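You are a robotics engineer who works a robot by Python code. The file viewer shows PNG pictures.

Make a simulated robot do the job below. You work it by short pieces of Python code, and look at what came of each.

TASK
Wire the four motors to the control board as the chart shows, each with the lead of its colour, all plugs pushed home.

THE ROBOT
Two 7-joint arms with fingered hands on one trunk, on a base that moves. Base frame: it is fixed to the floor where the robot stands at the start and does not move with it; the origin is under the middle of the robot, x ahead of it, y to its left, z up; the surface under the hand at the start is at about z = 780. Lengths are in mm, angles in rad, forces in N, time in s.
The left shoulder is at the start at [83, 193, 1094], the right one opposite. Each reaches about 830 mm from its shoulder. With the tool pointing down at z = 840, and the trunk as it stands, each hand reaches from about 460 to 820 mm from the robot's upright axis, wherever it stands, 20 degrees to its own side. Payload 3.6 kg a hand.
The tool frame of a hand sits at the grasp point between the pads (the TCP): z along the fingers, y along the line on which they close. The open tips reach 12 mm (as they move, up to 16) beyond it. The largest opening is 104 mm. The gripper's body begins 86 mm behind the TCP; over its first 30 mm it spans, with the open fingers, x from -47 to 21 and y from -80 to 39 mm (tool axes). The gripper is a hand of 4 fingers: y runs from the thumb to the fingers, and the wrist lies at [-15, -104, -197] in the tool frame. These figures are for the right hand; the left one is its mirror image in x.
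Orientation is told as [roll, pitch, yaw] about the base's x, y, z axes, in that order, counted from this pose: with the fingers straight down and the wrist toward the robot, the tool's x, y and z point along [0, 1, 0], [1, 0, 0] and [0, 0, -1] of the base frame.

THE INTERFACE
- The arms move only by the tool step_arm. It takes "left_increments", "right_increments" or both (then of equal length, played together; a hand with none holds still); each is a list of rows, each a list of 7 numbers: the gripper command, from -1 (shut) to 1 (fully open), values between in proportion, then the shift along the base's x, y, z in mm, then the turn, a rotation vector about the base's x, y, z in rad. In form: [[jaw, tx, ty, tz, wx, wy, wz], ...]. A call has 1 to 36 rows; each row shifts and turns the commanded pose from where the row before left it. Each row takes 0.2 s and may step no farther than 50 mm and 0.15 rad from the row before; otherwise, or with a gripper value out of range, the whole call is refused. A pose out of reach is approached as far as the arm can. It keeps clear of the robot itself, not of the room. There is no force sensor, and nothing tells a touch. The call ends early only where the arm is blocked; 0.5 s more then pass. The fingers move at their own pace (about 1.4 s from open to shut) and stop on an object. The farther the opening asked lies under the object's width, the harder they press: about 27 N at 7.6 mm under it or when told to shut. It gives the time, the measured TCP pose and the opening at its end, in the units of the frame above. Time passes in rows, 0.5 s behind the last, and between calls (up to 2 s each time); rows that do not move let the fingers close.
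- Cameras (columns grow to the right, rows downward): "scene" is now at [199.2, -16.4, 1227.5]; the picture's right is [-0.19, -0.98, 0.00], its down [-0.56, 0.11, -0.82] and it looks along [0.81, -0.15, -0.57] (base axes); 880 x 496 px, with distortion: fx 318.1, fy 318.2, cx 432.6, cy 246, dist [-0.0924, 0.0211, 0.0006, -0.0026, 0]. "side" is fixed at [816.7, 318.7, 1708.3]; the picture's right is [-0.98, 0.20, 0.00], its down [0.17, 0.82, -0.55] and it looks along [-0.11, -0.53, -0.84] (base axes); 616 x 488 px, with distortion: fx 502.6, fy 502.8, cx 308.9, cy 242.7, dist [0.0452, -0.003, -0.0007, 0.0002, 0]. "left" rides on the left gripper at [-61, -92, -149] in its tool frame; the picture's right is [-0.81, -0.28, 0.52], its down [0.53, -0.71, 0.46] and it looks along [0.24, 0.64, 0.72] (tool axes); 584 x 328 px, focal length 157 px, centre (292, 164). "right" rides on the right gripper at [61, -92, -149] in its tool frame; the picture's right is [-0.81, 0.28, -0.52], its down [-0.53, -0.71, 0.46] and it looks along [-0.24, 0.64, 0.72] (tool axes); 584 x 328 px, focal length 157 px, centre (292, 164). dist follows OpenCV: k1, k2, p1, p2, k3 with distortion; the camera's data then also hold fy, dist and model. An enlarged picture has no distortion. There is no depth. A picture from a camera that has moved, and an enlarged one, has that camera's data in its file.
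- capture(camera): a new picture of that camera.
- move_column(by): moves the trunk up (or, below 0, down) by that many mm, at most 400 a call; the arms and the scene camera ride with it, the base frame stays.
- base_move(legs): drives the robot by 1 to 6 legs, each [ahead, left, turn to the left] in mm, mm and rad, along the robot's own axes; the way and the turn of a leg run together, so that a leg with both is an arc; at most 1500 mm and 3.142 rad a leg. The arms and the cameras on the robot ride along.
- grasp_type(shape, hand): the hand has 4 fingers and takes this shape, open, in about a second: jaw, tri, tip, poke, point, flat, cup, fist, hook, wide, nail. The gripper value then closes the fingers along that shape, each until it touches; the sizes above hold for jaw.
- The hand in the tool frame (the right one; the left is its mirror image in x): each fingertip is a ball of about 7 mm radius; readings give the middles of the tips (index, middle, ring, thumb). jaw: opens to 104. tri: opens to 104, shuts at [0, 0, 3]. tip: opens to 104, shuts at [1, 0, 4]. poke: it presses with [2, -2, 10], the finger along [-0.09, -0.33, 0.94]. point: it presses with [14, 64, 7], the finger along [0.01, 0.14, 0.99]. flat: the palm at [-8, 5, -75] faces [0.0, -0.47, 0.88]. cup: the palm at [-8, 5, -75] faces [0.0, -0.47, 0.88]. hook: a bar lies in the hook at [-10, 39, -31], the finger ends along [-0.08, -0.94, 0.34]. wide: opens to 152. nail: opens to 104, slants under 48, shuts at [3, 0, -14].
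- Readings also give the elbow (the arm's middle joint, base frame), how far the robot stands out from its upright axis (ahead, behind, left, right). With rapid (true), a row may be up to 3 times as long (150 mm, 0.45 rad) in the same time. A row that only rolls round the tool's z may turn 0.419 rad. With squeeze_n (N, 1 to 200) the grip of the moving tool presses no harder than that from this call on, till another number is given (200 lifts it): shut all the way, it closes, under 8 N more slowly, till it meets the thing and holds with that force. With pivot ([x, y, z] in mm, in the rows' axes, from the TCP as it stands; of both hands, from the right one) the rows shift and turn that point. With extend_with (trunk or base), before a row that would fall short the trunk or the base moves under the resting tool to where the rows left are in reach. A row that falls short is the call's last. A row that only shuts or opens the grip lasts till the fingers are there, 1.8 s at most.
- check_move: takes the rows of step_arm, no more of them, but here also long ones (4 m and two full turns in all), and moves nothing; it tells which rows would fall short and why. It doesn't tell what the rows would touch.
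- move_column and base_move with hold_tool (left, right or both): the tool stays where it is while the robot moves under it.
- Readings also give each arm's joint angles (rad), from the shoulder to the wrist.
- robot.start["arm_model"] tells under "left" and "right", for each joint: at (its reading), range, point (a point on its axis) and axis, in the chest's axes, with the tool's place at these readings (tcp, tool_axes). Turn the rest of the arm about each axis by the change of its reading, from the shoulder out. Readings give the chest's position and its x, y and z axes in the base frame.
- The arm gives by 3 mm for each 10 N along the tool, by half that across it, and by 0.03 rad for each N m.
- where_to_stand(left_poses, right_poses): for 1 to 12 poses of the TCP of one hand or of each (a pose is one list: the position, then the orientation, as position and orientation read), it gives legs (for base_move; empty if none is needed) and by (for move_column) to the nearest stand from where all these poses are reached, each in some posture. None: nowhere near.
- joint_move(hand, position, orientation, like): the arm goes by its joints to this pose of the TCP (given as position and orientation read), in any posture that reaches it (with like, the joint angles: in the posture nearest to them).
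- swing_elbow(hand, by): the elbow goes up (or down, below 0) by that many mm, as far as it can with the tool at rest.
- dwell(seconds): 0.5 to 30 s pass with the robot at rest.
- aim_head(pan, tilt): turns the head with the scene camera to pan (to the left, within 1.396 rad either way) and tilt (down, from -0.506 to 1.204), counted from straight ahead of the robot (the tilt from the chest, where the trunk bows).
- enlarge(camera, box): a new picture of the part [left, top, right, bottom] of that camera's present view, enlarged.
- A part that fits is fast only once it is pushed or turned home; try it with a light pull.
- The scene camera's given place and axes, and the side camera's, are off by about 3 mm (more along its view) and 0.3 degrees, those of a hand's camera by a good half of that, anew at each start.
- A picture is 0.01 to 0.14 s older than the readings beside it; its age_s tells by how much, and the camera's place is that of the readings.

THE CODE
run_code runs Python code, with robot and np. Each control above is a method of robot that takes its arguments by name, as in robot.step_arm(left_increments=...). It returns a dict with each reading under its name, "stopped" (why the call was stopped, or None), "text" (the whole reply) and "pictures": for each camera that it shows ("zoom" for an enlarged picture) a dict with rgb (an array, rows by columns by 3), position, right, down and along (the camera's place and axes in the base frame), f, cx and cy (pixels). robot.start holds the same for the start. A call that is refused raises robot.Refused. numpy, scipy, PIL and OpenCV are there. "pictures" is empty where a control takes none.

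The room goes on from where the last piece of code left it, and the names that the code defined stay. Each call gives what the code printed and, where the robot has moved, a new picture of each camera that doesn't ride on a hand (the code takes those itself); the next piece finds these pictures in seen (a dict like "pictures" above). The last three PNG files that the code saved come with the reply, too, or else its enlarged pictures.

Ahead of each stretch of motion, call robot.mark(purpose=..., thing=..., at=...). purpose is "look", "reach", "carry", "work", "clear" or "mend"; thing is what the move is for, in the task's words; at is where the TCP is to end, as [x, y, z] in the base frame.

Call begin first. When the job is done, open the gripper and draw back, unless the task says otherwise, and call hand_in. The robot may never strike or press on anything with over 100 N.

Request:
begin()

```text
The code runs in /workdir/runs/start0.
time_s: 0.0
left_position: [580.0, 49.8, 1059.4]
left_orientation: [0.0, -0.001, 0.002]
left_grip_width: 103.8
left_shape: jaw
left_fingertips: [[-6.2, 57.6, 3.1], [11.1, 58.6, 4.1], [26.7, 59.8, 0.7], [-0.9, -59.0, 1.8]]
left_joint angles: [1.972, 0.283, -0.77, 1.684, 0.756, -2.011, 0.876]
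left_elbow: [387.0, 259.2, 1060.3]
right_position: [381.4, -356.0, 1009.3]
right_orientation: [0.0, -0.001, 0.001]
right_grip_width: 103.7
right_shape: jaw
right_fingertips: [[6.0, 57.7, 3.2], [-11.1, 59.3, 3.6], [-27.9, 59.6, 0.4], [0.2, -59.8, 2.0]]
right_joint angles: [0.281, 1.314, 0.929, 2.346, 1.443, -1.656, 0.564]
right_elbow: [81.5, -501.3, 1036.2]
trunk travel left (down, up): [-325.0, 211.0]
robot x, y, heading: [1.2, -1.5, 0.0]
stands out: [656.0, 279.0, 332.0, 571.0]
chest position: [65.7, -1.0, 1105.5]
chest axes: [[0.8388, 0.0, -0.5444], [0.0, 1.0, 0.0], [0.5444, 0.0, 0.8388]]
head pan, tilt: [-0.187, 0.609]
at 0 s; pictures: scene, side
```

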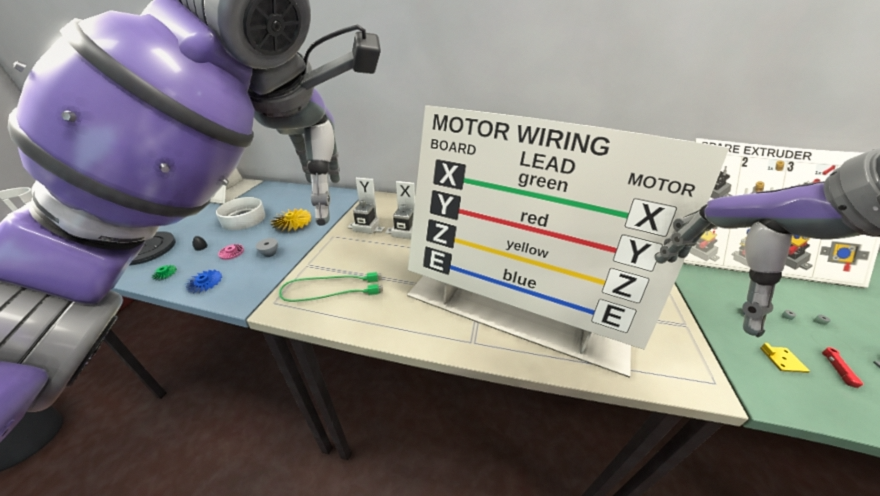

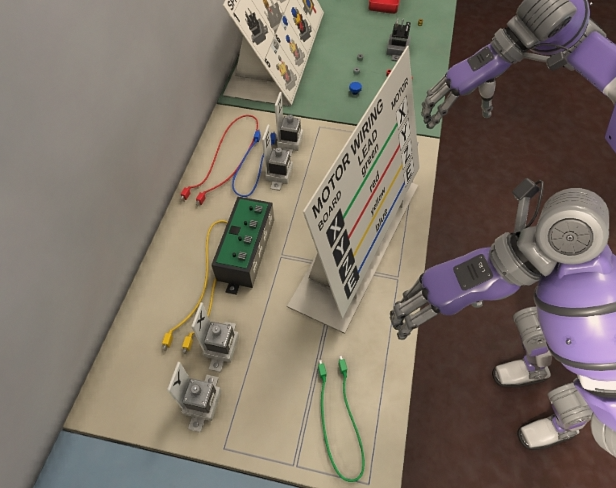

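```python
print(robot.start.keys())
print(robot.start['arm_model'])
from PIL import Image
for k,v in robot.start['pictures'].items():
    print(k,{a:b for a,b in v.items() if a!='rgb'})
r=robot.enlarge(camera='side',box=[150,80,350,240])
r=robot.enlarge(camera='side',box=[150,180,350,340])
r=robot.enlarge(camera='side',box=[130,290,330,450])
print(r['text'])
```

```text
dict_keys(['stopped', 'text', 'time_s', 'left_position', 'left_orientation', 'left_grip_width', 'left_shape', 'left_fingertips', 'left_joint angles', 'left_elbow', 'right_position', 'right_orientation', 'right_grip_width', 'right_shape', 'right_fingertips', 'right_joint angles', 'right_elbow', 'trunk travel left (down, up)', 'robot x, y, heading', 'stands out', 'chest position', 'chest axes', 'head pan, tilt', 'pictures', 'arm_model'])
{'left': {'at': [1.9724, 0.28257, -0.76934, 1.68337, 0.75625, -2.0101, 0.87581], 'range': [[-1.15192, 2.96706], [-0.40143, 2.56563], [-2.56563, 2.56563], [0.03491, 2.51327], [-2.86234, 2.86234], [-2.00713, 2.00713], [-3.00197, 3.00197]], 'point': [[20.0, 124.6, 0.0], [20.0, 192.6, 0.0], [102.7, 218.7, 35.1], [292.8, 260.1, 138.6], [299.6, 201.9, 215.5], [260.2, 65.8, 350.7], [311.9, 65.8, 331.8]], 'axis': [[0.0, -1.0, 0.0], [-0.3909, 0.0, 0.9205], [-0.884, -0.2788, -0.3754], [0.4562, -0.6899, -0.562], [0.201, 0.6951, -0.6902], [-0.2629, -0.6404, -0.7216], [-0.9396, -0.0001, 0.3424]], 'slides': [False, False, False, False, False, False, False], 'tcp': [455.2, 50.8, 242.1], 'tool_axes': [[-0.0001, 1.0, 0.0], [0.8389, 0.0001, 0.5443], [0.5443, 0.0001, -0.8389]]}, 'right': {'at': [0.28135, 1.31388, 0.92782, 2.34625, 1.44339, -1.65579, 0.56304], 'range': [[-1.15192, 2.96706], [-0.40143, 2.56563], [-2.56563, 2.56563], [0.03491, 2.51327], [-2.86234, 2.86234], [-2.00713, 2.00713],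 [-3.00197, 3.00197]], 'point': [[20.0, -124.6, 0.0], [20.0, -192.6, 0.0], [26.6, -283.1, -22.8], [52.5, -500.3, -49.6], [80.6, -475.6, 39.5], [121.4, -371.4, 200.3], [173.1, -371.4, 181.4]], 'axis': [[0.0, -1.0, 0.0], [-0.9607, 0.0, -0.2777], [0.0706, -0.9672, -0.2441], [-0.9298, -0.1523, 0.3349], [0.2085, 0.5318, 0.8208], [0.1826, -0.8456, 0.5015], [0.9396, 0.0, -0.3422]], 'slides': [False, False, False, False, False, False, False], 'tcp': [316.4, -356.4, 91.7], 'tool_axes': [[0.0, 1.0, -0.0001], [0.8388, 0.0, 0.5445], [0.5445, 0.0, -0.8388]]}}
scene {'position': array([ 199.2,  -16.4, 1227.5]), 'right': array([-0.1864, -0.9825,  0.    ]), 'down': array([-0.5618,  0.1066, -0.8204]), 'along': array([ 0.806 , -0.1529, -0.5718]), 'f': 318.1, 'cx': 432.6, 'cy': 246.0, 'fy': 318.2, 'dist': array([-0.0924,  0.0211,  0.0006, -0.0026,  0.    ]), 'model': 'radial', 'age_s': 0.042}
right {'position': array([ 290. , -296. , 1158.9]), 'right': array([ 0.2747, -0.8104,  0.5175]), 'down': array([-0.7131, -0.5327, -0.4557]), 'along': array([ 0.645 , -0.2439, -0.7242]), 'f': 157.2, 'cx': 292.0, 'cy': 164.0, 'age_s': 0.034}
left {'position': array([ 488.3,  -11.1, 1208.9]), 'right': array([-0.2758, -0.8121, -0.5142]), 'down': array([-0.7142,  0.5312, -0.4558]), 'along': array([ 0.6433,  0.2416, -0.7264]), 'f': 157.2, 'cx': 292.0, 'cy': 164.0, 'age_s': 0.039}
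side {'position': array([ 816.7,  318.7, 1708.3]), 'right': array([-0.9797,  0.2005,  0.    ]), 'down': array([ 0.168 ,  0.8208, -0.546 ]), 'along': array([-0.1095, -0.5349, -0.8378]), 'f': 502.6, 'cx': 308.9, 'cy': 242.7, 'fy': 502.8, 'dist': array([ 0.0452, -0.003 , -0.0007,  0.0002,  0.    ]), 'model': 'radial', 'age_s': 0.023}
3.07 times; it has an f, cx and cy of its own
at 0 s; pictures: 002_zoom.png, 003_zoom.png, 004_zoom.png
```

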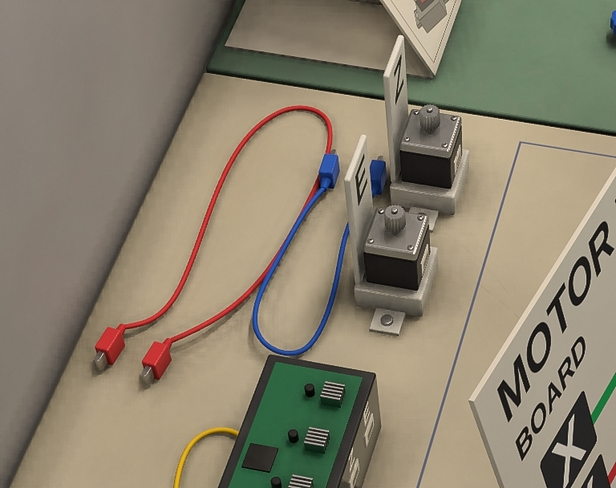

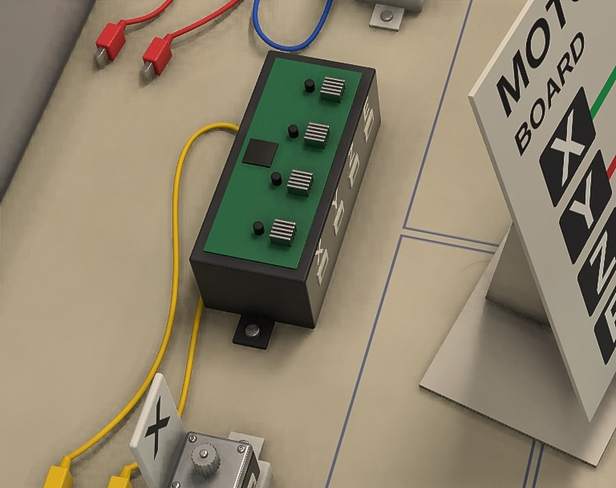

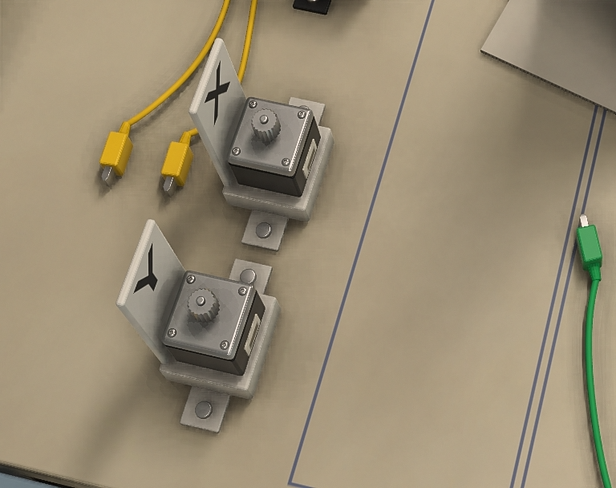

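```python
import cv2, numpy as np
from PIL import Image
def ray(p,u,v):
    K=np.array([[p['f'],0,p['cx']],[0,p.get('fy',p['f']),p['cy']],[0,0,1]])
    d=p.get('dist',None)
    if d is not None and np.any(d):
        xy=cv2.undistortPointsIter(np.array([[[u,v]]],float),K,np.array(d),None,None,(3,100,1e-9))[0,0]
    else: xy=[(u-p['cx'])/p['f'],(v-p['cy'])/p.get('fy',p['f'])]
    r=np.array(p['right'])*xy[0]+np.array(p['down'])*xy[1]+np.array(p['along'])
    return np.array(p['position'],float),r/np.linalg.norm(r)
def onz(p,u,v,z=780):
    o,r=ray(p,u,v); return o+r*(z-o[2])/r[2]
def proj(p,P):
    P=np.atleast_2d(np.array(P,float))-np.array(p['position'])
    c=np.stack([P@p['right'],P@p['down'],P@p['along']],1)
    K=np.array([[p['f'],0,p['cx']],[0,p.get('fy',p['f']),p['cy']],[0,0,1]])
    d=p.get('dist',None); d=np.zeros(5) if d is None else np.array(d,float)
    return cv2.projectPoints(c,np.zeros(3),np.zeros(3),K,d)[0][:,0]
def tri(*obs):
    A=np.zeros((3,3));b=np.zeros(3);R=[]
    for p,u,v in obs:
        o,r=ray(p,u,v);M=np.eye(3)-np.outer(r,r);A+=M;b+=M@o;R.append((o,M))
    X=np.linalg.solve(A,b)
    return X,[float(np.linalg.norm(M@(X-o))) for o,M in R]
def save(p,name,s=1):
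    im=Image.fromarray(p['rgb'])
    if s!=1: im=im.resize((int(im.width*s),int(im.height*s)),Image.LANCZOS)
    im.save(name)
np.set_printoptions(precision=1,suppress=True)
S0=robot.start['pictures']
save(S0['left'],'l.png',2);save(S0['right'],'r.png',2);save(S0['side'],'s.png',2)
sd=S0['side'];sc=S0['scene']
for n,(u,v) in dict(tabFL=(398,488),tabBL=(64,428),tabBR=(218,103),tabFR=(440,138),g1=(322,368),g2=(343,366),gloop=(350,480),y1=(167,340),y2=(187,343),r1=(186,192),r2=(201,197),b1=(257,135),b2=(273,136),bloop=(243,195),rloop=(247,115),base1=(287,306),base2=(344,333),board_ear=(232,288),mX=(216,365),mY=(196,424)).items():
    print(n,onz(sd,u,v))
for n,(u,v) in dict(tabFL=(248,323),tabFR=(748,421),g1=(372,276),g2=(373,290),base2=(408,294),base3=(630,376)).items():
    print(n,onz(sc,u,v))
print(tri((sd,303,209),(sc,426,106)),tri((sd,409,45),(sc,728,149)),tri((sd,345,320),(sc,408,270)))
```

```text
tabFL [648.  231.4 780. ]
tabBL [1194.6   20.4  780. ]
tabBR [ 844.2 -759.4  780. ]
tabFR [ 306.3 -517.5  780. ]
g1 [727.8   8.2 780. ]
g2 [688.   12.4 780. ]
gloop [723.1 204.3 780. ]
y1 [1011.8 -107.6  780. ]
y2 [974.2 -93.5 780. ]
r1 [ 950.  -471.2  780. ]
r2 [ 916.9 -449.3  780. ]
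b1 [ 759.4 -622.   780. ]
b2 [ 720.  -610.5  780. ]
bloop [ 820.1 -435.8  780. ]
rloop [ 774.5 -699.1  780. ]
base1 [ 769.9 -132.2  780. ]
base2 [670.2 -52.  780. ]
board_ear [ 874.6 -195.9  780. ]
mX [923.5 -38.1 780. ]
mY [968.7  62.  780. ]
tabFL [647.1 249.5 780. ]
tabFR [ 306.9 -506.4  780. ]
g1 [742.6  14.5 780. ]
g2 [697.2  14.  780. ]
base2 [672.2 -55.5 780. ]
base3 [ 413.  -380.1  780. ]
(array([ 737.4, -109.6, 1125.3]), [2.1274743722441687, 2.1274743722440124]) (array([ 478. , -432.6, 1127. ]), [4.358129085345197, 4.358129085345106]) (array([672.2, -55.7, 840.7]), [2.8939300768298577, 2.8939300768299074])
at 0 s; pictures: l.png, r.png, s.png
```

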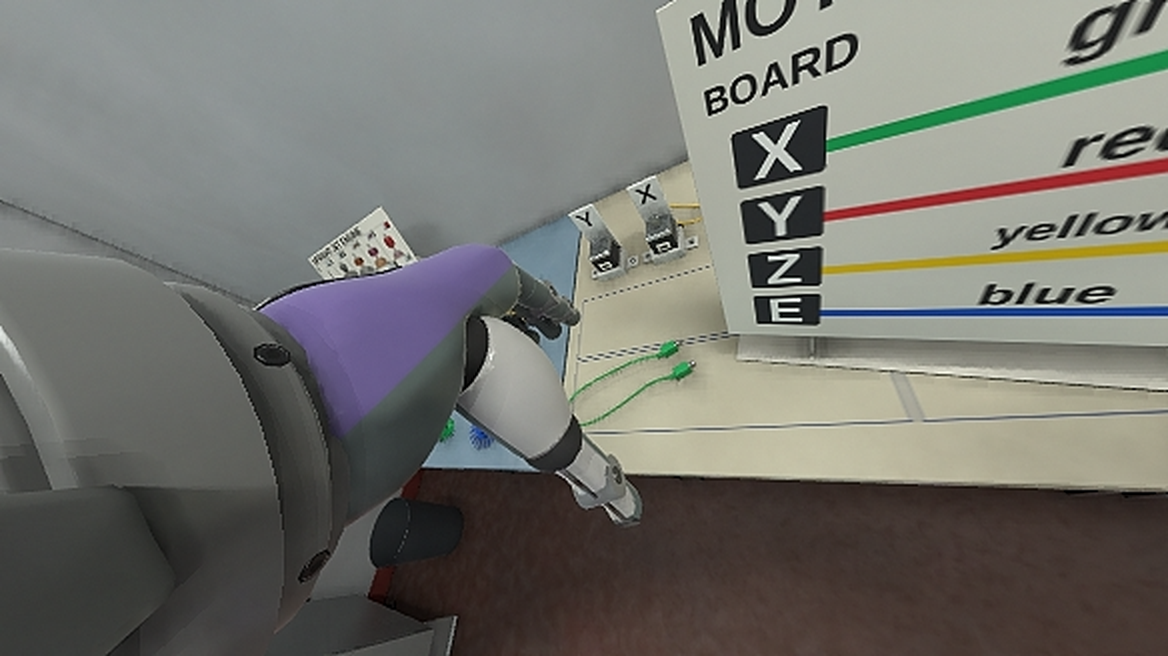

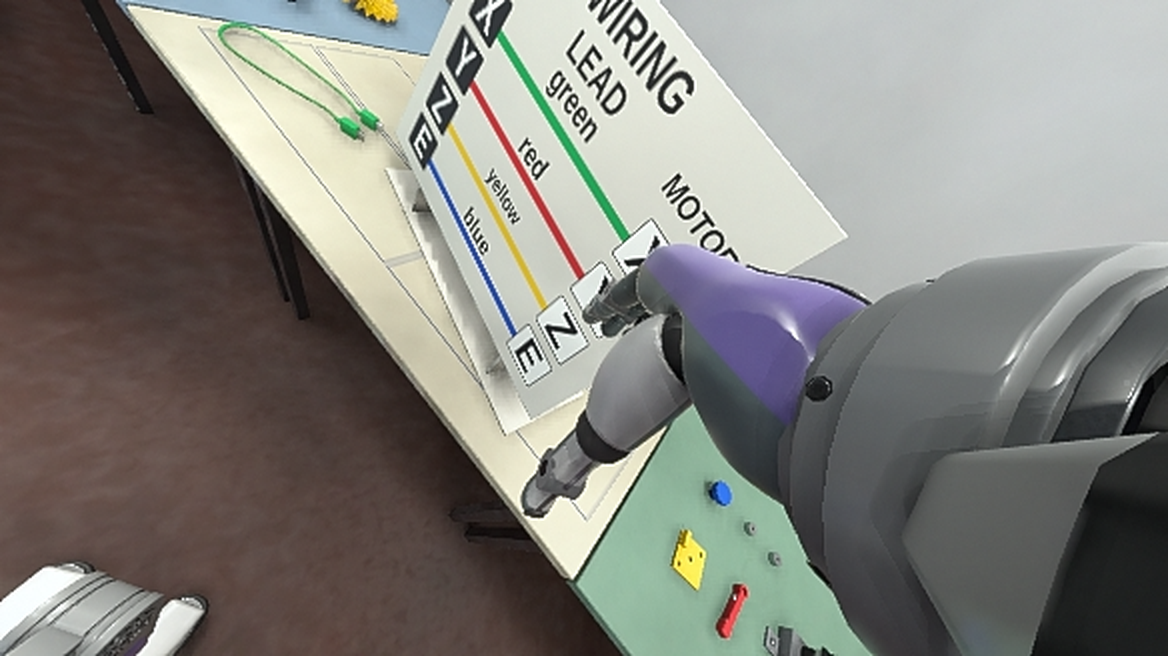

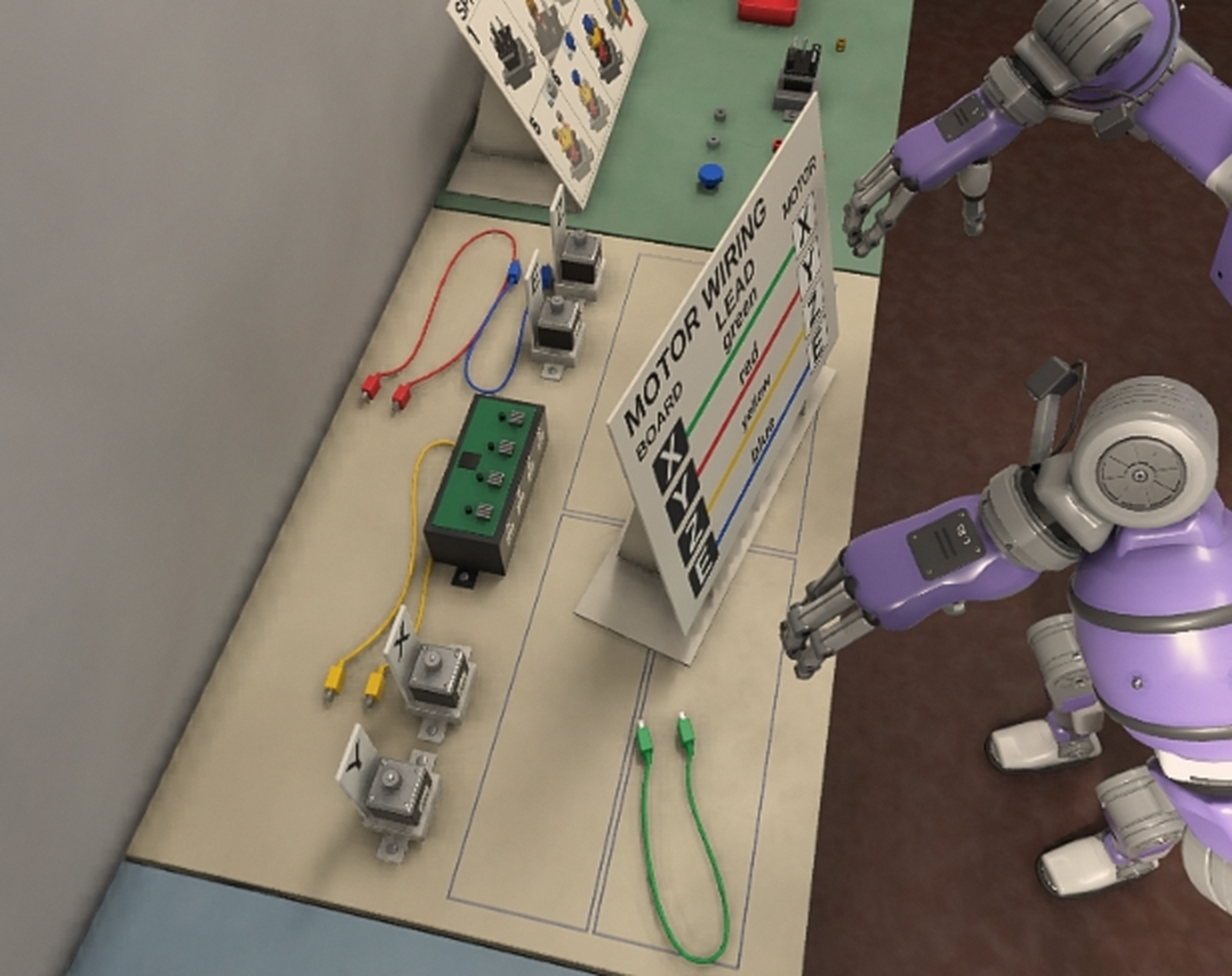

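```python
def zoom(cam,box,name=None):
    r=robot.enlarge(camera=cam,box=box); p=r['pictures']['zoom']
    if name: save(p,name)
    return p
def montage(ps,name,cols=2):
    ims=[p['rgb'] if isinstance(p,dict) else p for p in ps]
    h=max(i.shape[0] for i in ims);w=max(i.shape[1] for i in ims)
    rows=(len(ims)+cols-1)//cols
    M=np.zeros((rows*h,cols*w,3),np.uint8)
    for k,i in enumerate(ims): M[(k//cols)*h:(k//cols)*h+i.shape[0],(k%cols)*w:(k%cols)*w+i.shape[1]]=i
    Image.fromarray(M).save(name)
zG=zoom('side',[283,330,385,411]); zY=zoom('side',[140,300,242,381]); zR=zoom('side',[160,155,262,236]); zB=zoom('side',[220,90,322,171])
montage([zG,zY,zR,zB],'a.png')
cG=zoom('scene',[290,245,436,327]); cM=zoom('scene',[310,165,456,247])
montage([cG,cM],'b.png',1)
cS=zoom('scene',[395,240,655,390])
zS=zoom('side',[270,190,450,340])
montage([cS,zS],'c.png',1)
```

```text
at 0 s; pictures: a.png, b.png, c.png
```

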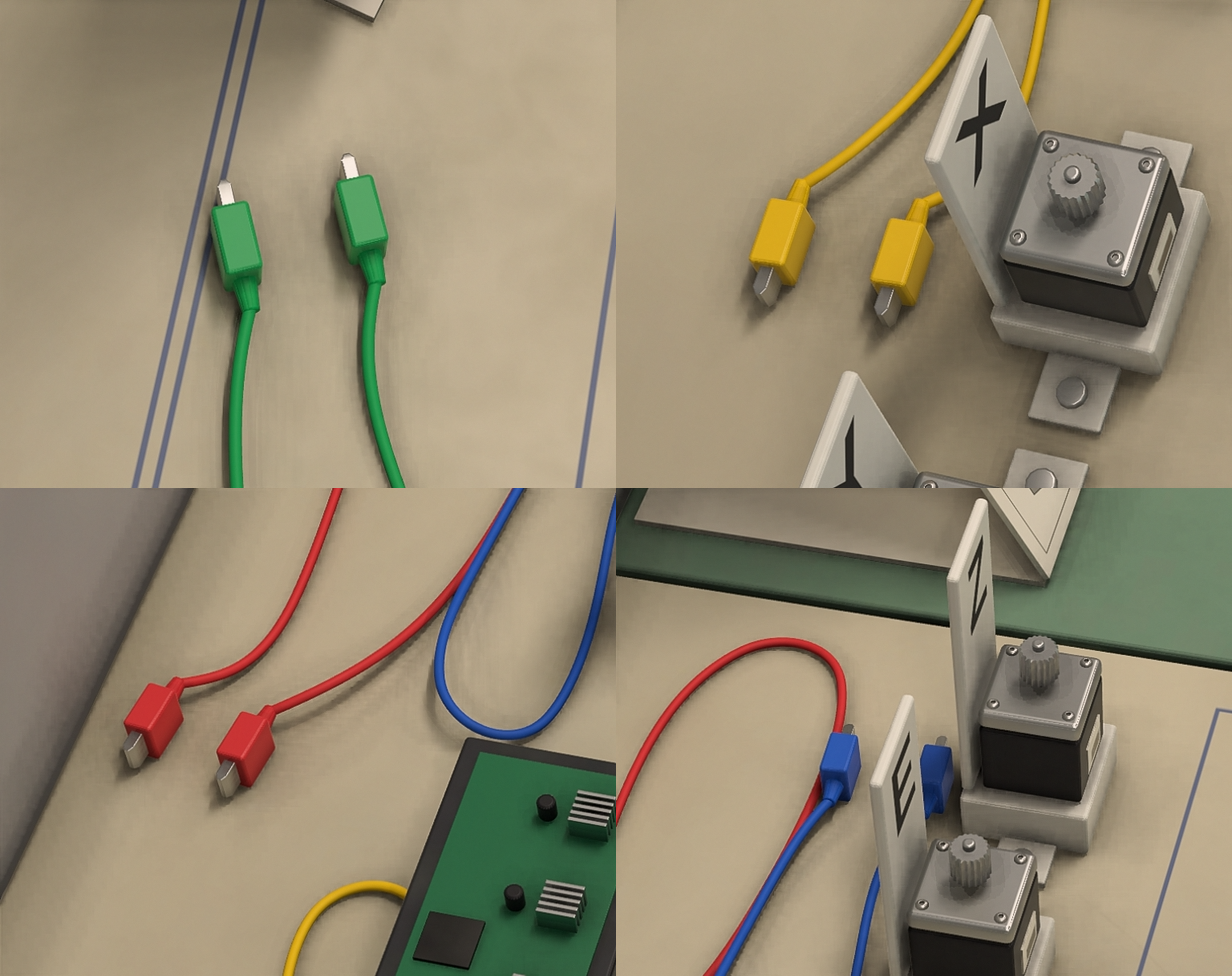

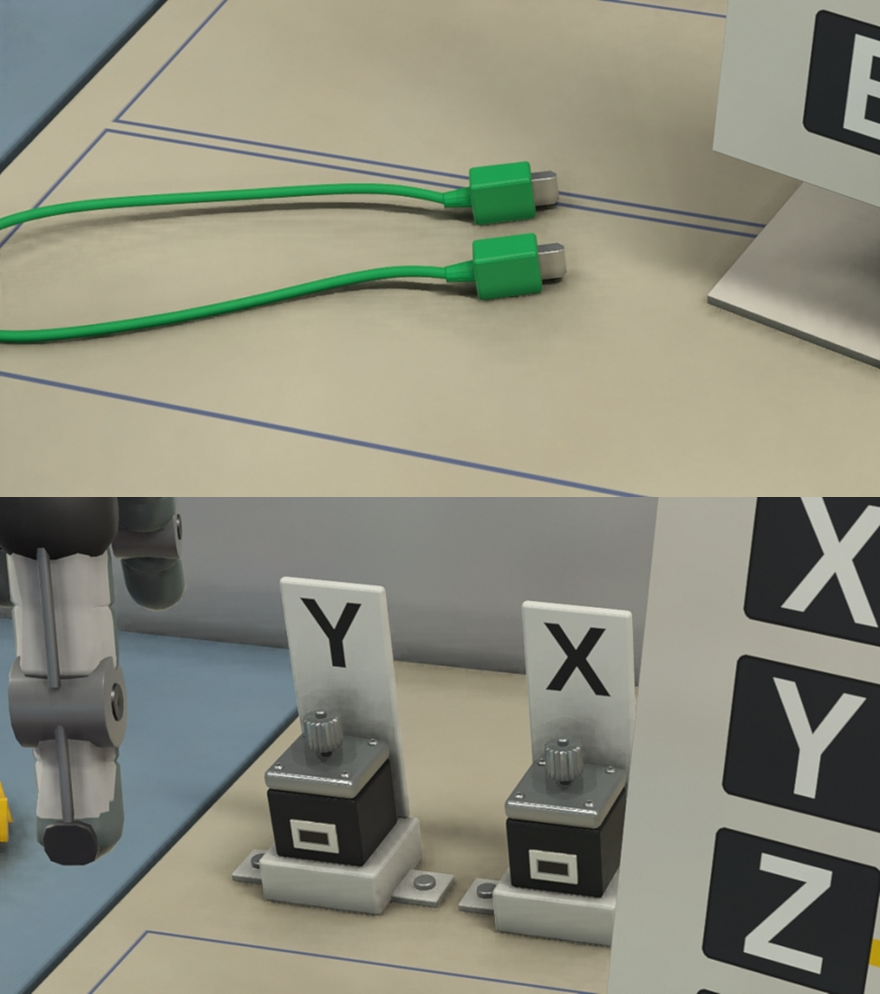

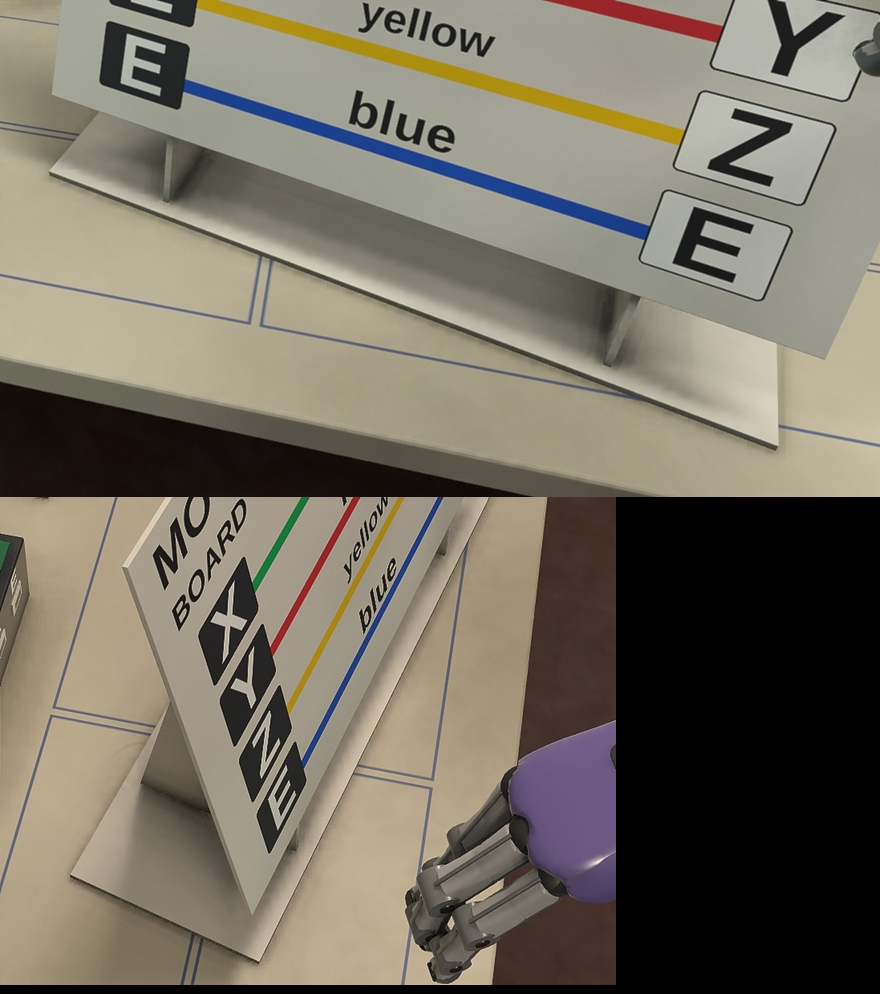

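```python
TH=np.deg2rad(-24.3)
U=np.array([np.cos(TH),np.sin(TH),0]);V=np.array([-np.sin(TH),np.cos(TH),0]);Z=np.array([0,0,1.])
RT=np.stack([U,V,Z],1)
def T(P): return np.array(P,float)@RT      # base -> table
def B(P): return np.array(P,float)@RT.T    # table -> base
def ortho(p,u0,u1,v0,v1,z=780,s=1.0,grid=100):
    us=np.arange(u1,u0,-1/s);vs=np.arange(v1,v0,-1/s)
    VV,UU=np.meshgrid(vs,us)
    P=B(np.stack([UU.ravel(),VV.ravel(),np.full(UU.size,z)],1))
    c=P-np.array(p['position']);zz=c@p['along']
    x=c@p['right']/zz;y=c@p['down']/zz;r2=x*x+y*y
    d=p.get('dist',None); d=np.zeros(5) if d is None else d
    k=1+d[0]*r2+d[1]*r2**2
    xd=x*k+2*d[2]*x*y+d[3]*(r2+2*x*x);yd=y*k+d[2]*(r2+2*y*y)+2*d[3]*x*y
    mx=(p['f']*xd+p['cx']);my=(p.get('fy',p['f'])*yd+p['cy']);mx[zz<=0]=-1
    im=cv2.remap(p['rgb'],mx.reshape(UU.shape).astype(np.float32),my.reshape(UU.shape).astype(np.float32),cv2.INTER_CUBIC)
    im=np.ascontiguousarray(im)
    if grid:
        ov=im.copy()
        for u in range(int(np.ceil(u0/grid)*grid),int(u1),grid):
            cv2.line(ov,(0,int((u1-u)*s)),(im.shape[1],int((u1-u)*s)),(0,255,255),1);cv2.putText(im,str(u),(0,int((u1-u)*s)-2),0,0.4,(255,0,255),1)
        for v in range(int(np.ceil(v0/grid)*grid),int(v1),grid):
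            cv2.line(ov,(int((v1-v)*s),0),(int((v1-v)*s),im.shape[0]),(0,255,255),1);cv2.putText(im,str(v),(int((v1-v)*s)+2,10),0,0.4,(255,0,255),1)
        im=cv2.addWeighted(im,0.75,ov,0.25,0)
    return im
montage([ortho(sd,400,1150,-800,800),ortho(sc,400,1150,-800,800)],'a.png',1)
print(T([0,0,0]),T(robot.start['left_position']),T(robot.start['right_position']))
for q in [(522,745),(448,898),(640,255),(738,968)]: print(T(onz(sd,q[0]/2,q[1]/2)))
print('feet',T(onz(sd,493,375,0)),T(onz(sd,518,436,0)),onz(sd,493,375,0),onz(sd,518,436,0))
```

```text
[0. 0. 0.] [ 508.1  284.1 1059.4] [ 494.1 -167.5 1009.3]
[770.2 340.7 780. ]
[795.9 483.9 780. ]
[ 796.8 -316.2  780. ]
[543.1 482.5 780. ]
feet [121.7 -69.3   0. ] [ 40.9 115.1   0. ] [  82.4 -113.2    0. ] [84.6 88.1  0. ]
at 0 s; pictures: a.png
```

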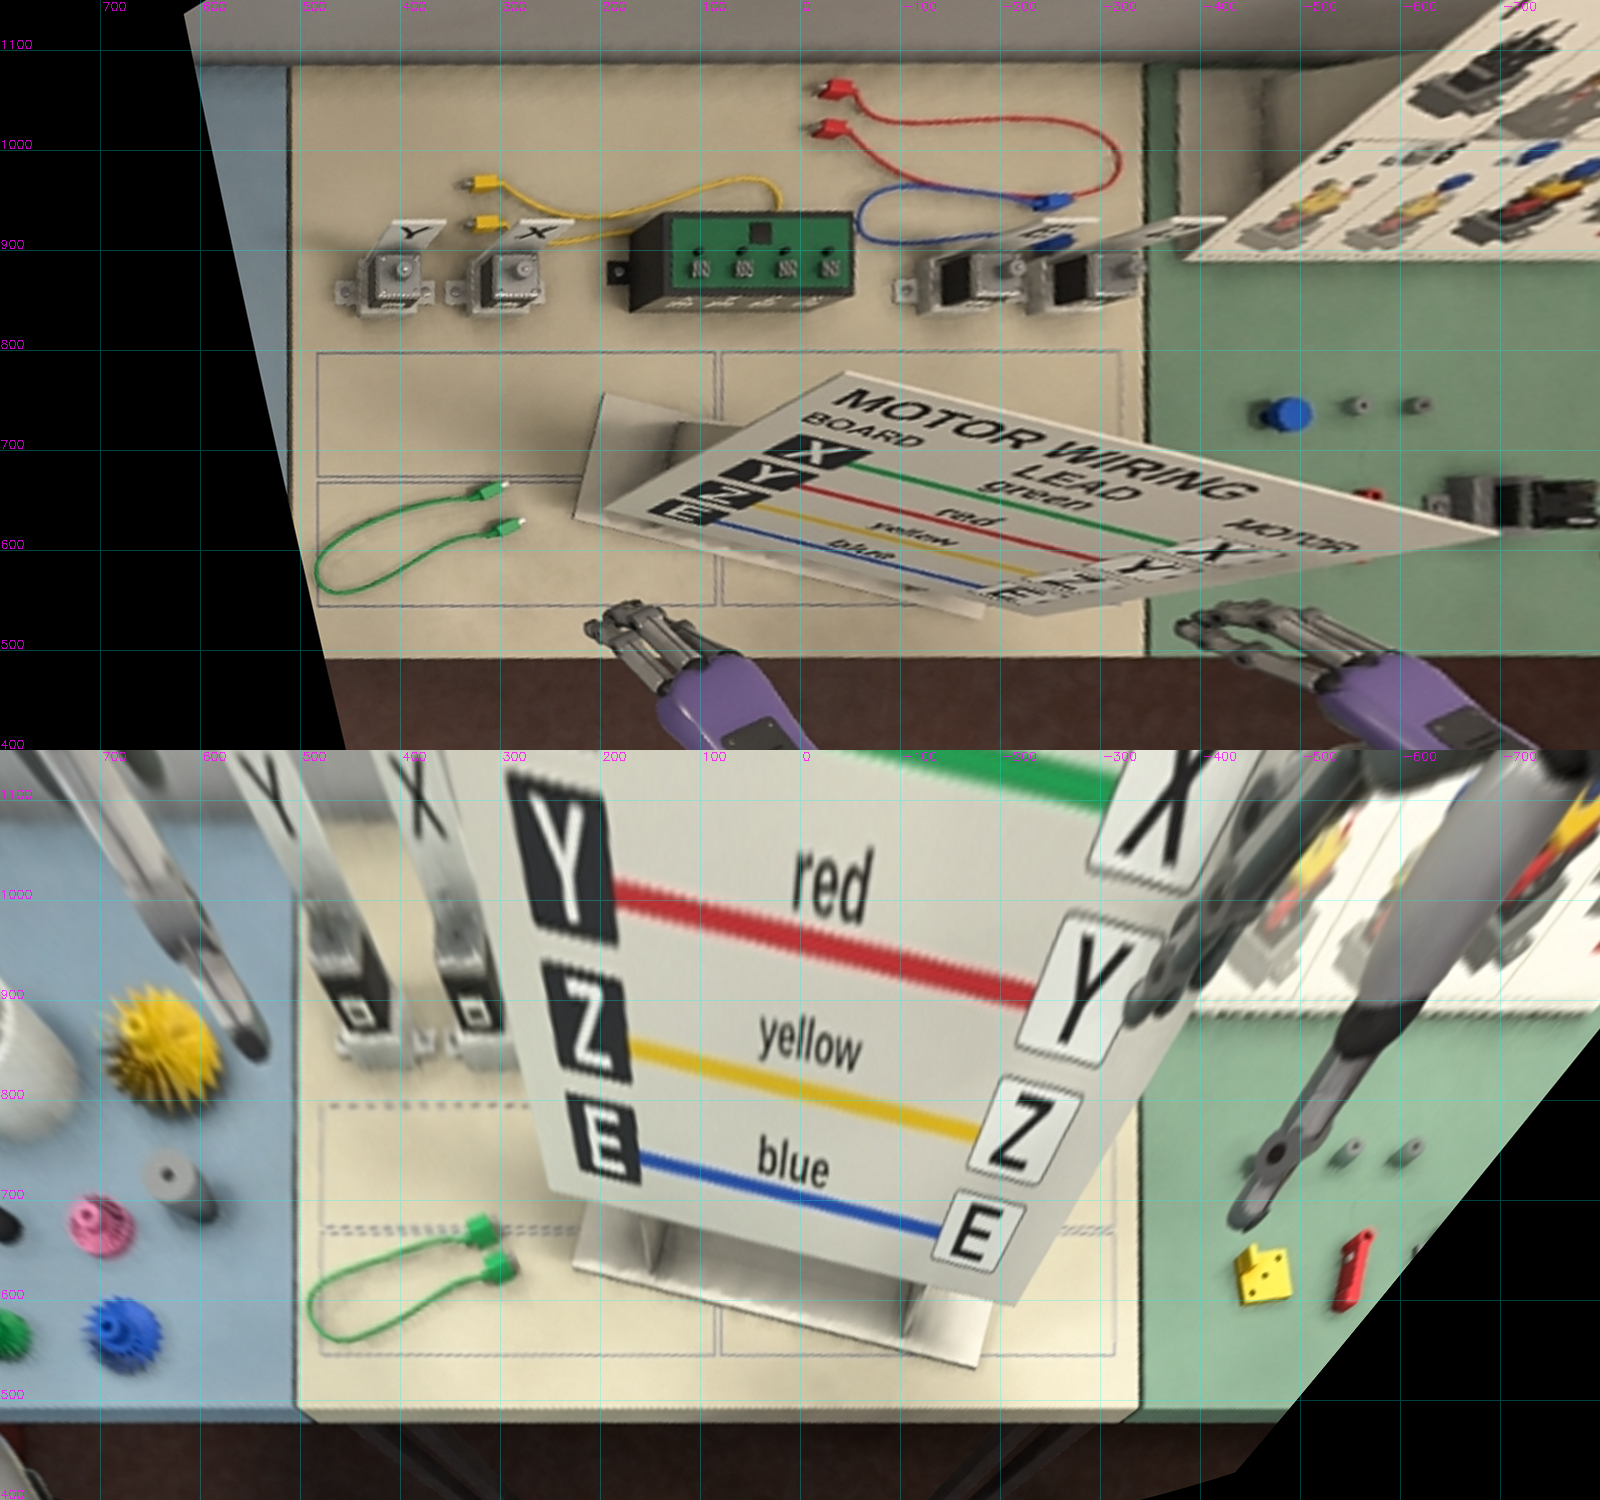

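```python
z1=zoom('side',[205,200,307,290]); z2=zoom('side',[165,350,267,431])
montage([z1,z2],'a.png')
z3=zoom('scene',[100,150,380,330],'b.png')
z4=zoom('side',[330,20,460,200]); z5=zoom('side',[285,170,387,251])
montage([z4,z5],'c.png')
print(robot.start['text'])
```

```text
time_s: 0.0
left_position: [580.0, 49.8, 1059.4]
left_orientation: [0.0, -0.001, 0.002]
left_grip_width: 103.8
left_shape: jaw
left_fingertips: [[-6.2, 57.6, 3.1], [11.1, 58.6, 4.1], [26.7, 59.8, 0.7], [-0.9, -59.0, 1.8]]
left_joint angles: [1.972, 0.283, -0.77, 1.684, 0.756, -2.011, 0.876]
left_elbow: [387.0, 259.2, 1060.3]
right_position: [381.4, -356.0, 1009.3]
right_orientation: [0.0, -0.001, 0.001]
right_grip_width: 103.7
right_shape: jaw
right_fingertips: [[6.0, 57.7, 3.2], [-11.1, 59.3, 3.6], [-27.9, 59.6, 0.4], [0.2, -59.8, 2.0]]
right_joint angles: [0.281, 1.314, 0.929, 2.346, 1.443, -1.656, 0.564]
right_elbow: [81.5, -501.3, 1036.2]
trunk travel left (down, up): [-325.0, 211.0]
robot x, y, heading: [1.2, -1.5, 0.0]
stands out: [656.0, 279.0, 332.0, 571.0]
chest position: [65.7, -1.0, 1105.5]
chest axes: [[0.8388, 0.0, -0.5444], [0.0, 1.0, 0.0], [0.5444, 0.0, 0.8388]]
head pan, tilt: [-0.187, 0.609]
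at 0 s; pictures: a.png, b.png, c.png
```

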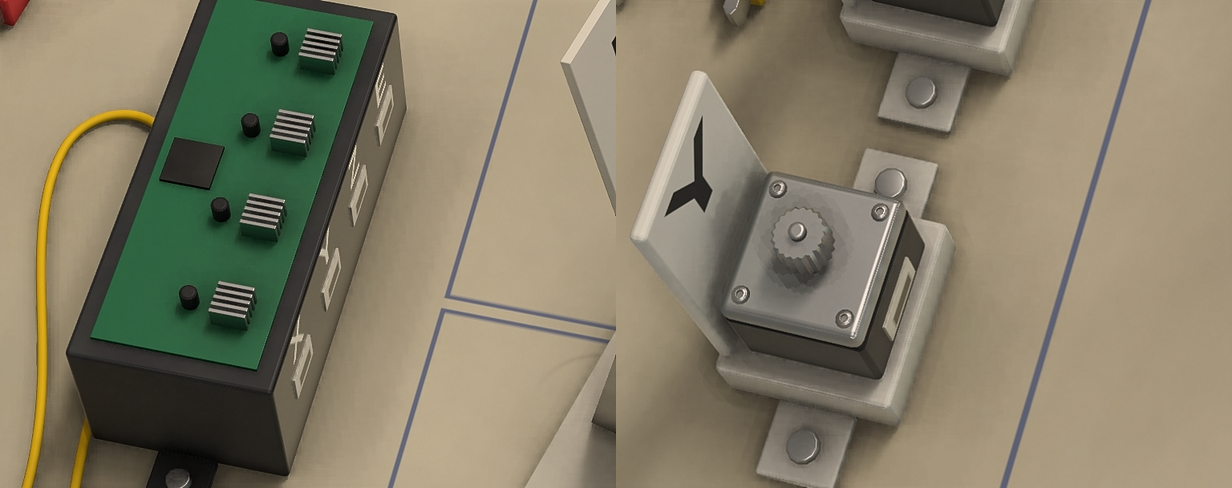

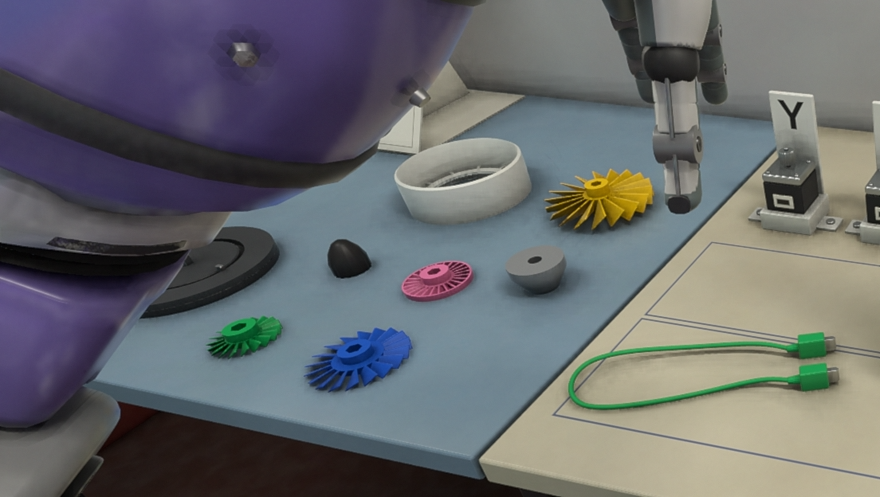

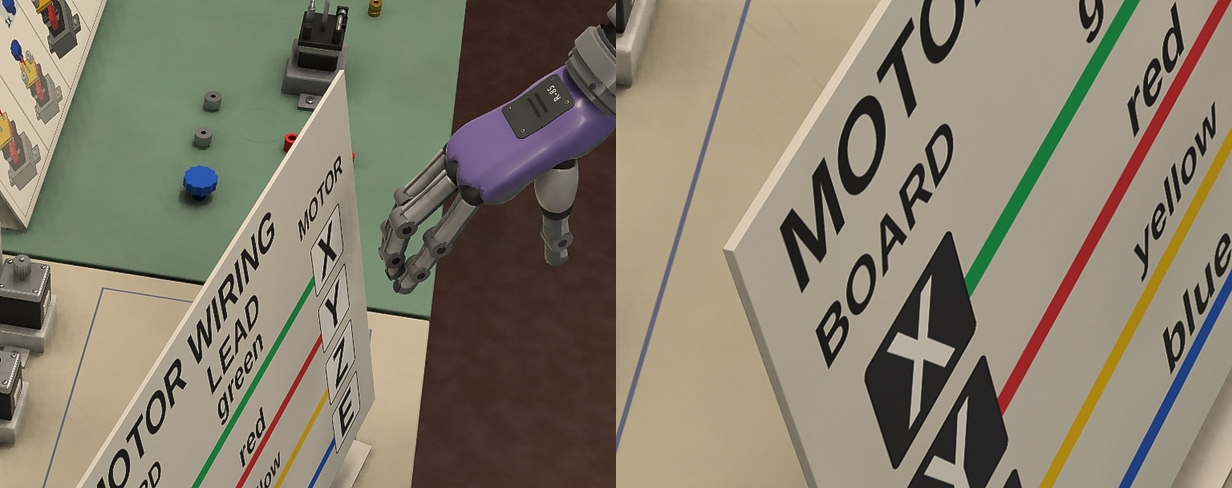

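```python
for n,q in dict(bchart_back=(525,96),bchart_front=(417,155),ring_back=(500,160),fan_r=(654,200),fan_back=(625,175),tabback=(777,148)).items(): print(n,T(onz(z3,*q)))
print('chart TL',T(tri((z5,730-616,250),(sc,426,106))[0]))
cTL=zoom('scene',[400,80,546,162]); cTR=zoom('scene',[640,110,786,192])
montage([cTL,cTR],'a.png',1)
print('BL',T(tri((zS,252,913-497),(cS,52,94))[0]),tri((zS,252,913-497),(cS,52,94))[1])
print('base FL',T(tri((zS,260,961-497),(cS,50,173))[0]),'base BL',T(onz(zS,71,877-497,783)),'base FR',T(onz(cS,777,446,783)))
# sockets
print('Y sock',T(tri((z2,900-616,298),(cM,313,835-497))[0]),tri((z2,900-616,298),(cM,313,835-497))[1])
print('X sock',T(tri((zY,1166-616,252),(cM,553,867-497))[0]))
print('Y label top',T(tri((z2,636-616,238),(cM,283,578-497))[0]),T(tri((z2,697-616,74),(cM,384,588-497))[0]))
print('Y gear top',T(tri((z2,797-616,231),(cM,321,713-497))[0]))
print('g1 tip',T(tri((zG,224,183),(cG,557,187))[0]),'g2 tip',T(tri((zG,348,156),(cG,565,260))[0]))
```

```text
bchart_back [1071.1  909.2  780. ]
bchart_front [885.5 916.4 780. ]
ring_back [897.8 809.9 780. ]
fan_r [855.9 579.8 780. ]
fan_back [899.5 643.4 780. ]
tabback [1004.8  501.6  780. ]
chart TL [ 715.9  204.8 1124.3]
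BL [639.2 224.9 840.2] [0.2943429014301873, 0.2943429014301646]
base FL [630.7 226.9 780.5] base BL [755.2 199.6 783. ] base FR [ 530.2 -174.3  783. ]
Y sock [836.4 415.1 811.8] [0.8863469867211828, 0.8863469867211945]
X sock [835.6 305.2 811.7]
Y label top [885.6 437.8 907.9] [886.1 391.8 907.6]
Y gear top [858.7 414.8 859.6]
g1 tip [666.6 295.  786.9] g2 tip [630.3 278.  787.6]
at 0 s; pictures: a.png
```

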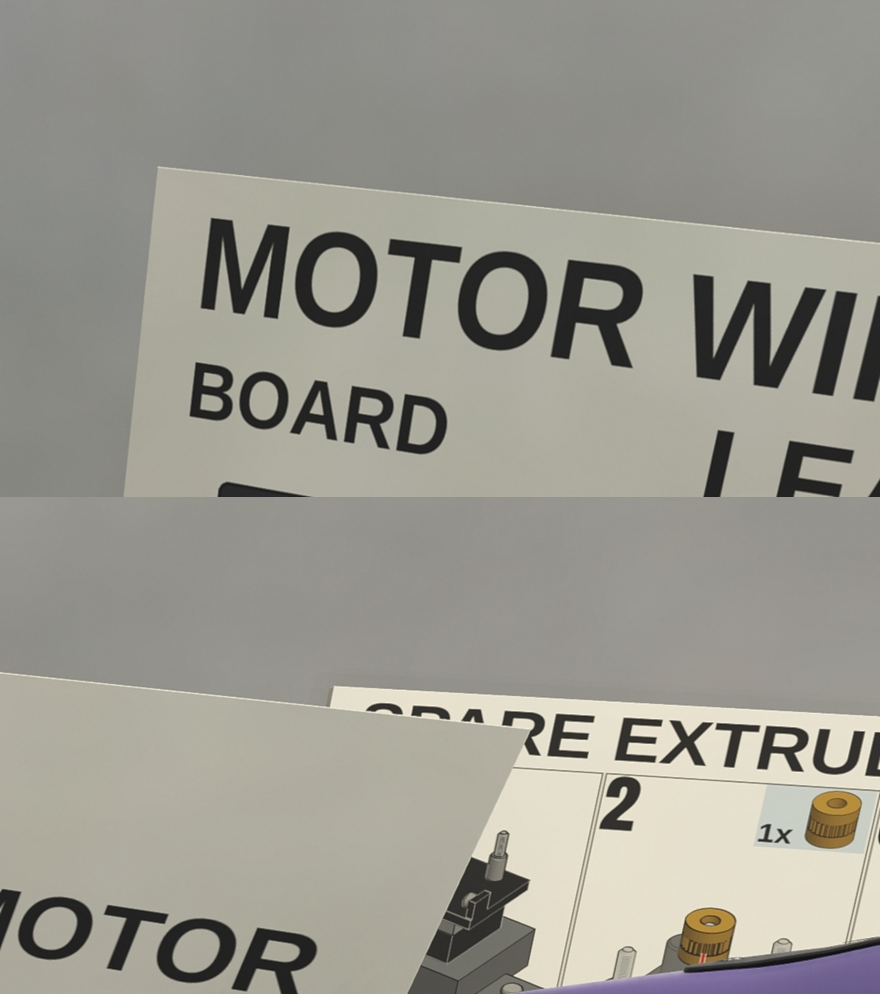

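```python
from scipy.spatial.transform import Rotation as Ro, Slerp
np.set_printoptions(precision=2,suppress=True,linewidth=160)
R0=np.array([[0,1,0],[1,0,0],[0,0,-1.]])
def o2R(o): return Ro.from_euler('xyz',o).as_matrix()@R0
def R2o(R): return Ro.from_matrix(R@R0.T).as_euler('xyz')
def rot(ax,deg): ax=np.array(ax,float); return Ro.from_rotvec(ax/np.linalg.norm(ax)*np.deg2rad(deg)).as_matrix()
def RTab(yaw=0,pitch=0,roll=0):   # tool orientation (base axes) from degrees in table axes
    return RT@rot([0,0,1],yaw)@rot([0,1,0],pitch)@rot([1,0,0],roll)@R0
ST=dict(robot.start); JAW={'left':1.0,'right':1.0}; CMD={}
def upd(r,resync=()):
    for k,v in r.items():
        if k not in('pictures',): ST[k]=v
    for h in resync: CMD[h]=pose(h)
    if r.get('stopped'): print('STOPPED:',r['stopped'])
    return r
def pose(h): return np.array(ST[h+'_position'],float),o2R(ST[h+'_orientation'])
for h in('left','right'): CMD[h]=pose(h)
def jw(mm): return float(np.clip(mm/52-1,-1,1))
def show(hs=('left','right')):
    for h in hs:
        p,R=pose(h); e=np.rad2deg(Ro.from_matrix(RT.T@R@R0.T).as_euler('xyz'))
        print(h,'T',T(p),'rpy',e,'w',ST[h+'_grip_width'],'err',T(p-CMD[h][0]),np.rad2deg(T(Ro.from_matrix(R@CMD[h][1].T).as_rotvec())),'elbow',T(ST[h+'_elbow']),'q',np.array(ST[h+'_joint angles']))
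    b=ST['robot x, y, heading'];print('base',T([b[0],b[1],0])[:2],round(np.rad2deg(b[2]-TH),2),'chest',T(ST['chest position']),'t',ST['time_s'])
def plan(h,wps,v=35,w=0.12,blend=25,n=None,start=None,ease=True):
    """wps: list of (pos in table axes or None, R or None, jaw or None). Smooth rows."""
    p0,Rc=start or CMD[h]; P=[p0];Rs=[Rc];J=[JAW[h]]
    for p,R,j in wps:
        P.append(P[-1] if p is None else B(p));Rs.append(Rs[-1] if R is None else R);J.append(J[-1] if j is None else j)
    d=[max(np.linalg.norm(P[i+1]-P[i])/v,np.linalg.norm(Ro.from_matrix(Rs[i+1]@Rs[i].T).as_rotvec())/w,abs(J[i+1]-J[i])/0.35,1e-3) for i in range(len(P)-1)]
    s=np.r_[0,np.cumsum(d)];L=s[-1];P=np.array(P);sl=Slerp(s,Ro.from_matrix(Rs))
    N=n or int(np.ceil(L+(2 if ease and L>1 else 0)))
    t=np.linspace(0,1,N+1)
    if ease and N>2:
        a=min(0.5,2.0/N);vm=1/(1-a)
        t=np.where(t<a,vm*t*t/(2*a),np.where(t>1-a,1-vm*(1-t)**2/(2*a),vm*(t-a/2)))
    ss=np.clip(t*L,0,L)
    def at(x): return np.stack([np.interp(x,s,P[:,k]) for k in range(3)],-1)
    Q=[]
    for x in ss:
        b=min(blend/v,x,L-x); Q.append(at(np.linspace(x-b,x+b,9)).mean(0))
    Rr=sl(ss);Jj=np.interp(ss,s,J)
    return [[float(Jj[i+1]),*(Q[i+1]-Q[i]),*(Rr[i+1]*Rr[i].inv()).as_rotvec()] for i in range(N)]
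def play(left=None,right=None,**kw):
    d={k:[[float(x) for x in r] for r in v] for k,v in(('left',left),('right',right)) if v}
    N=max(len(v) for v in d.values())
    for h in d: d[h]+= [[d[h][-1][0],0,0,0,0,0,0]]*(N-len(d[h]))
    for i in range(0,N,36):
        r=upd(robot.step_arm(**{h+'_increments':v[i:i+36] for h,v in d.items()},**kw))
        for h,v in d.items():
            p,R=CMD[h]
            for row in v[i:i+36]: p=p+row[1:4];R=Ro.from_rotvec(row[4:]).as_matrix()@R;JAW[h]=row[0]
            CMD[h]=(p,R)
        if r.get('stopped'):
            print(r['text'][:600]);break
    return r
def go(h,wps,kw={},**k): return play(**{h:plan(h,wps,**k)},**kw)
def chk(h,wps,**k):
    rows=plan(h,wps,v=150,w=0.4,ease=False,**k)
    r=robot.check_move(**{h+'_increments':[[float(x) for x in q] for q in rows]});print(r['text']);return r
def mark(p,thing,at): robot.mark(purpose=p,thing=thing,at=[float(x) for x in B(at)])
def P6(p,R): return [float(x) for x in (*B(p),*R2o(R))]
CH_Y=-14.06; cn=np.array([np.cos(np.deg2rad(CH_Y)),np.sin(np.deg2rad(CH_Y)),0]); cw=np.array([-cn[1],cn[0],0])
cup=cn*np.sin(np.deg2rad(15.6))+Z*np.cos(np.deg2rad(15.6))
ctop=np.array([715.9,204.8,1124.3])-207*cw+2.5*cn
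print(ctop, T(onz(cTR,531,730-497,1124.3)),T(onz(cTL,158,168,1124.3)))
Rg=RTab(CH_Y,10)
print(T(Rg[:,2]))
chk('right',[(T(CMD['right'][0])+[0,0,160],None,None),(ctop+40*cup,Rg,None),(ctop-28*cup,Rg,None),(ctop-28*cup+[0,0,150],Rg,None)])
print(robot.where_to_stand(right_poses=[P6([1012,660,1097],RTab(0,10)),P6([1012,660,1240],RTab(0,10))])['text'])
print(robot.where_to_stand(right_poses=[P6([820,83,812],RTab(90)),P6([700,83,790],RTab(90))])['text'])
```

```text
[ 668.04    3.39 1124.3 ] [ 618.  -198.4 1124.3] [ 717.57  206.79 1124.3 ]
[-0.17  0.04 -0.98]
right hand would fall short: row 5 (row 5: joint 2 at its end (1 is at the shoulder); short by 66.0 mm and 0.0 rad; another posture of the arm reaches the last pose; with extend_with the robot looks for a place from which the rows are in reach)
right fingertips at the last pose, as now bent (base frame): [[652.0, -298.0, 1234.0], [642.0, -312.0, 1233.0], [632.0, -326.0, 1237.0], [559.0, -231.0, 1256.0]]
legs: [[750.0, 600.0, 0.0]]
by: 100.0
legs: [[225.0, 0.0, 0.0]]
by: 0.0
at 0 s; pictures: scene, side
```

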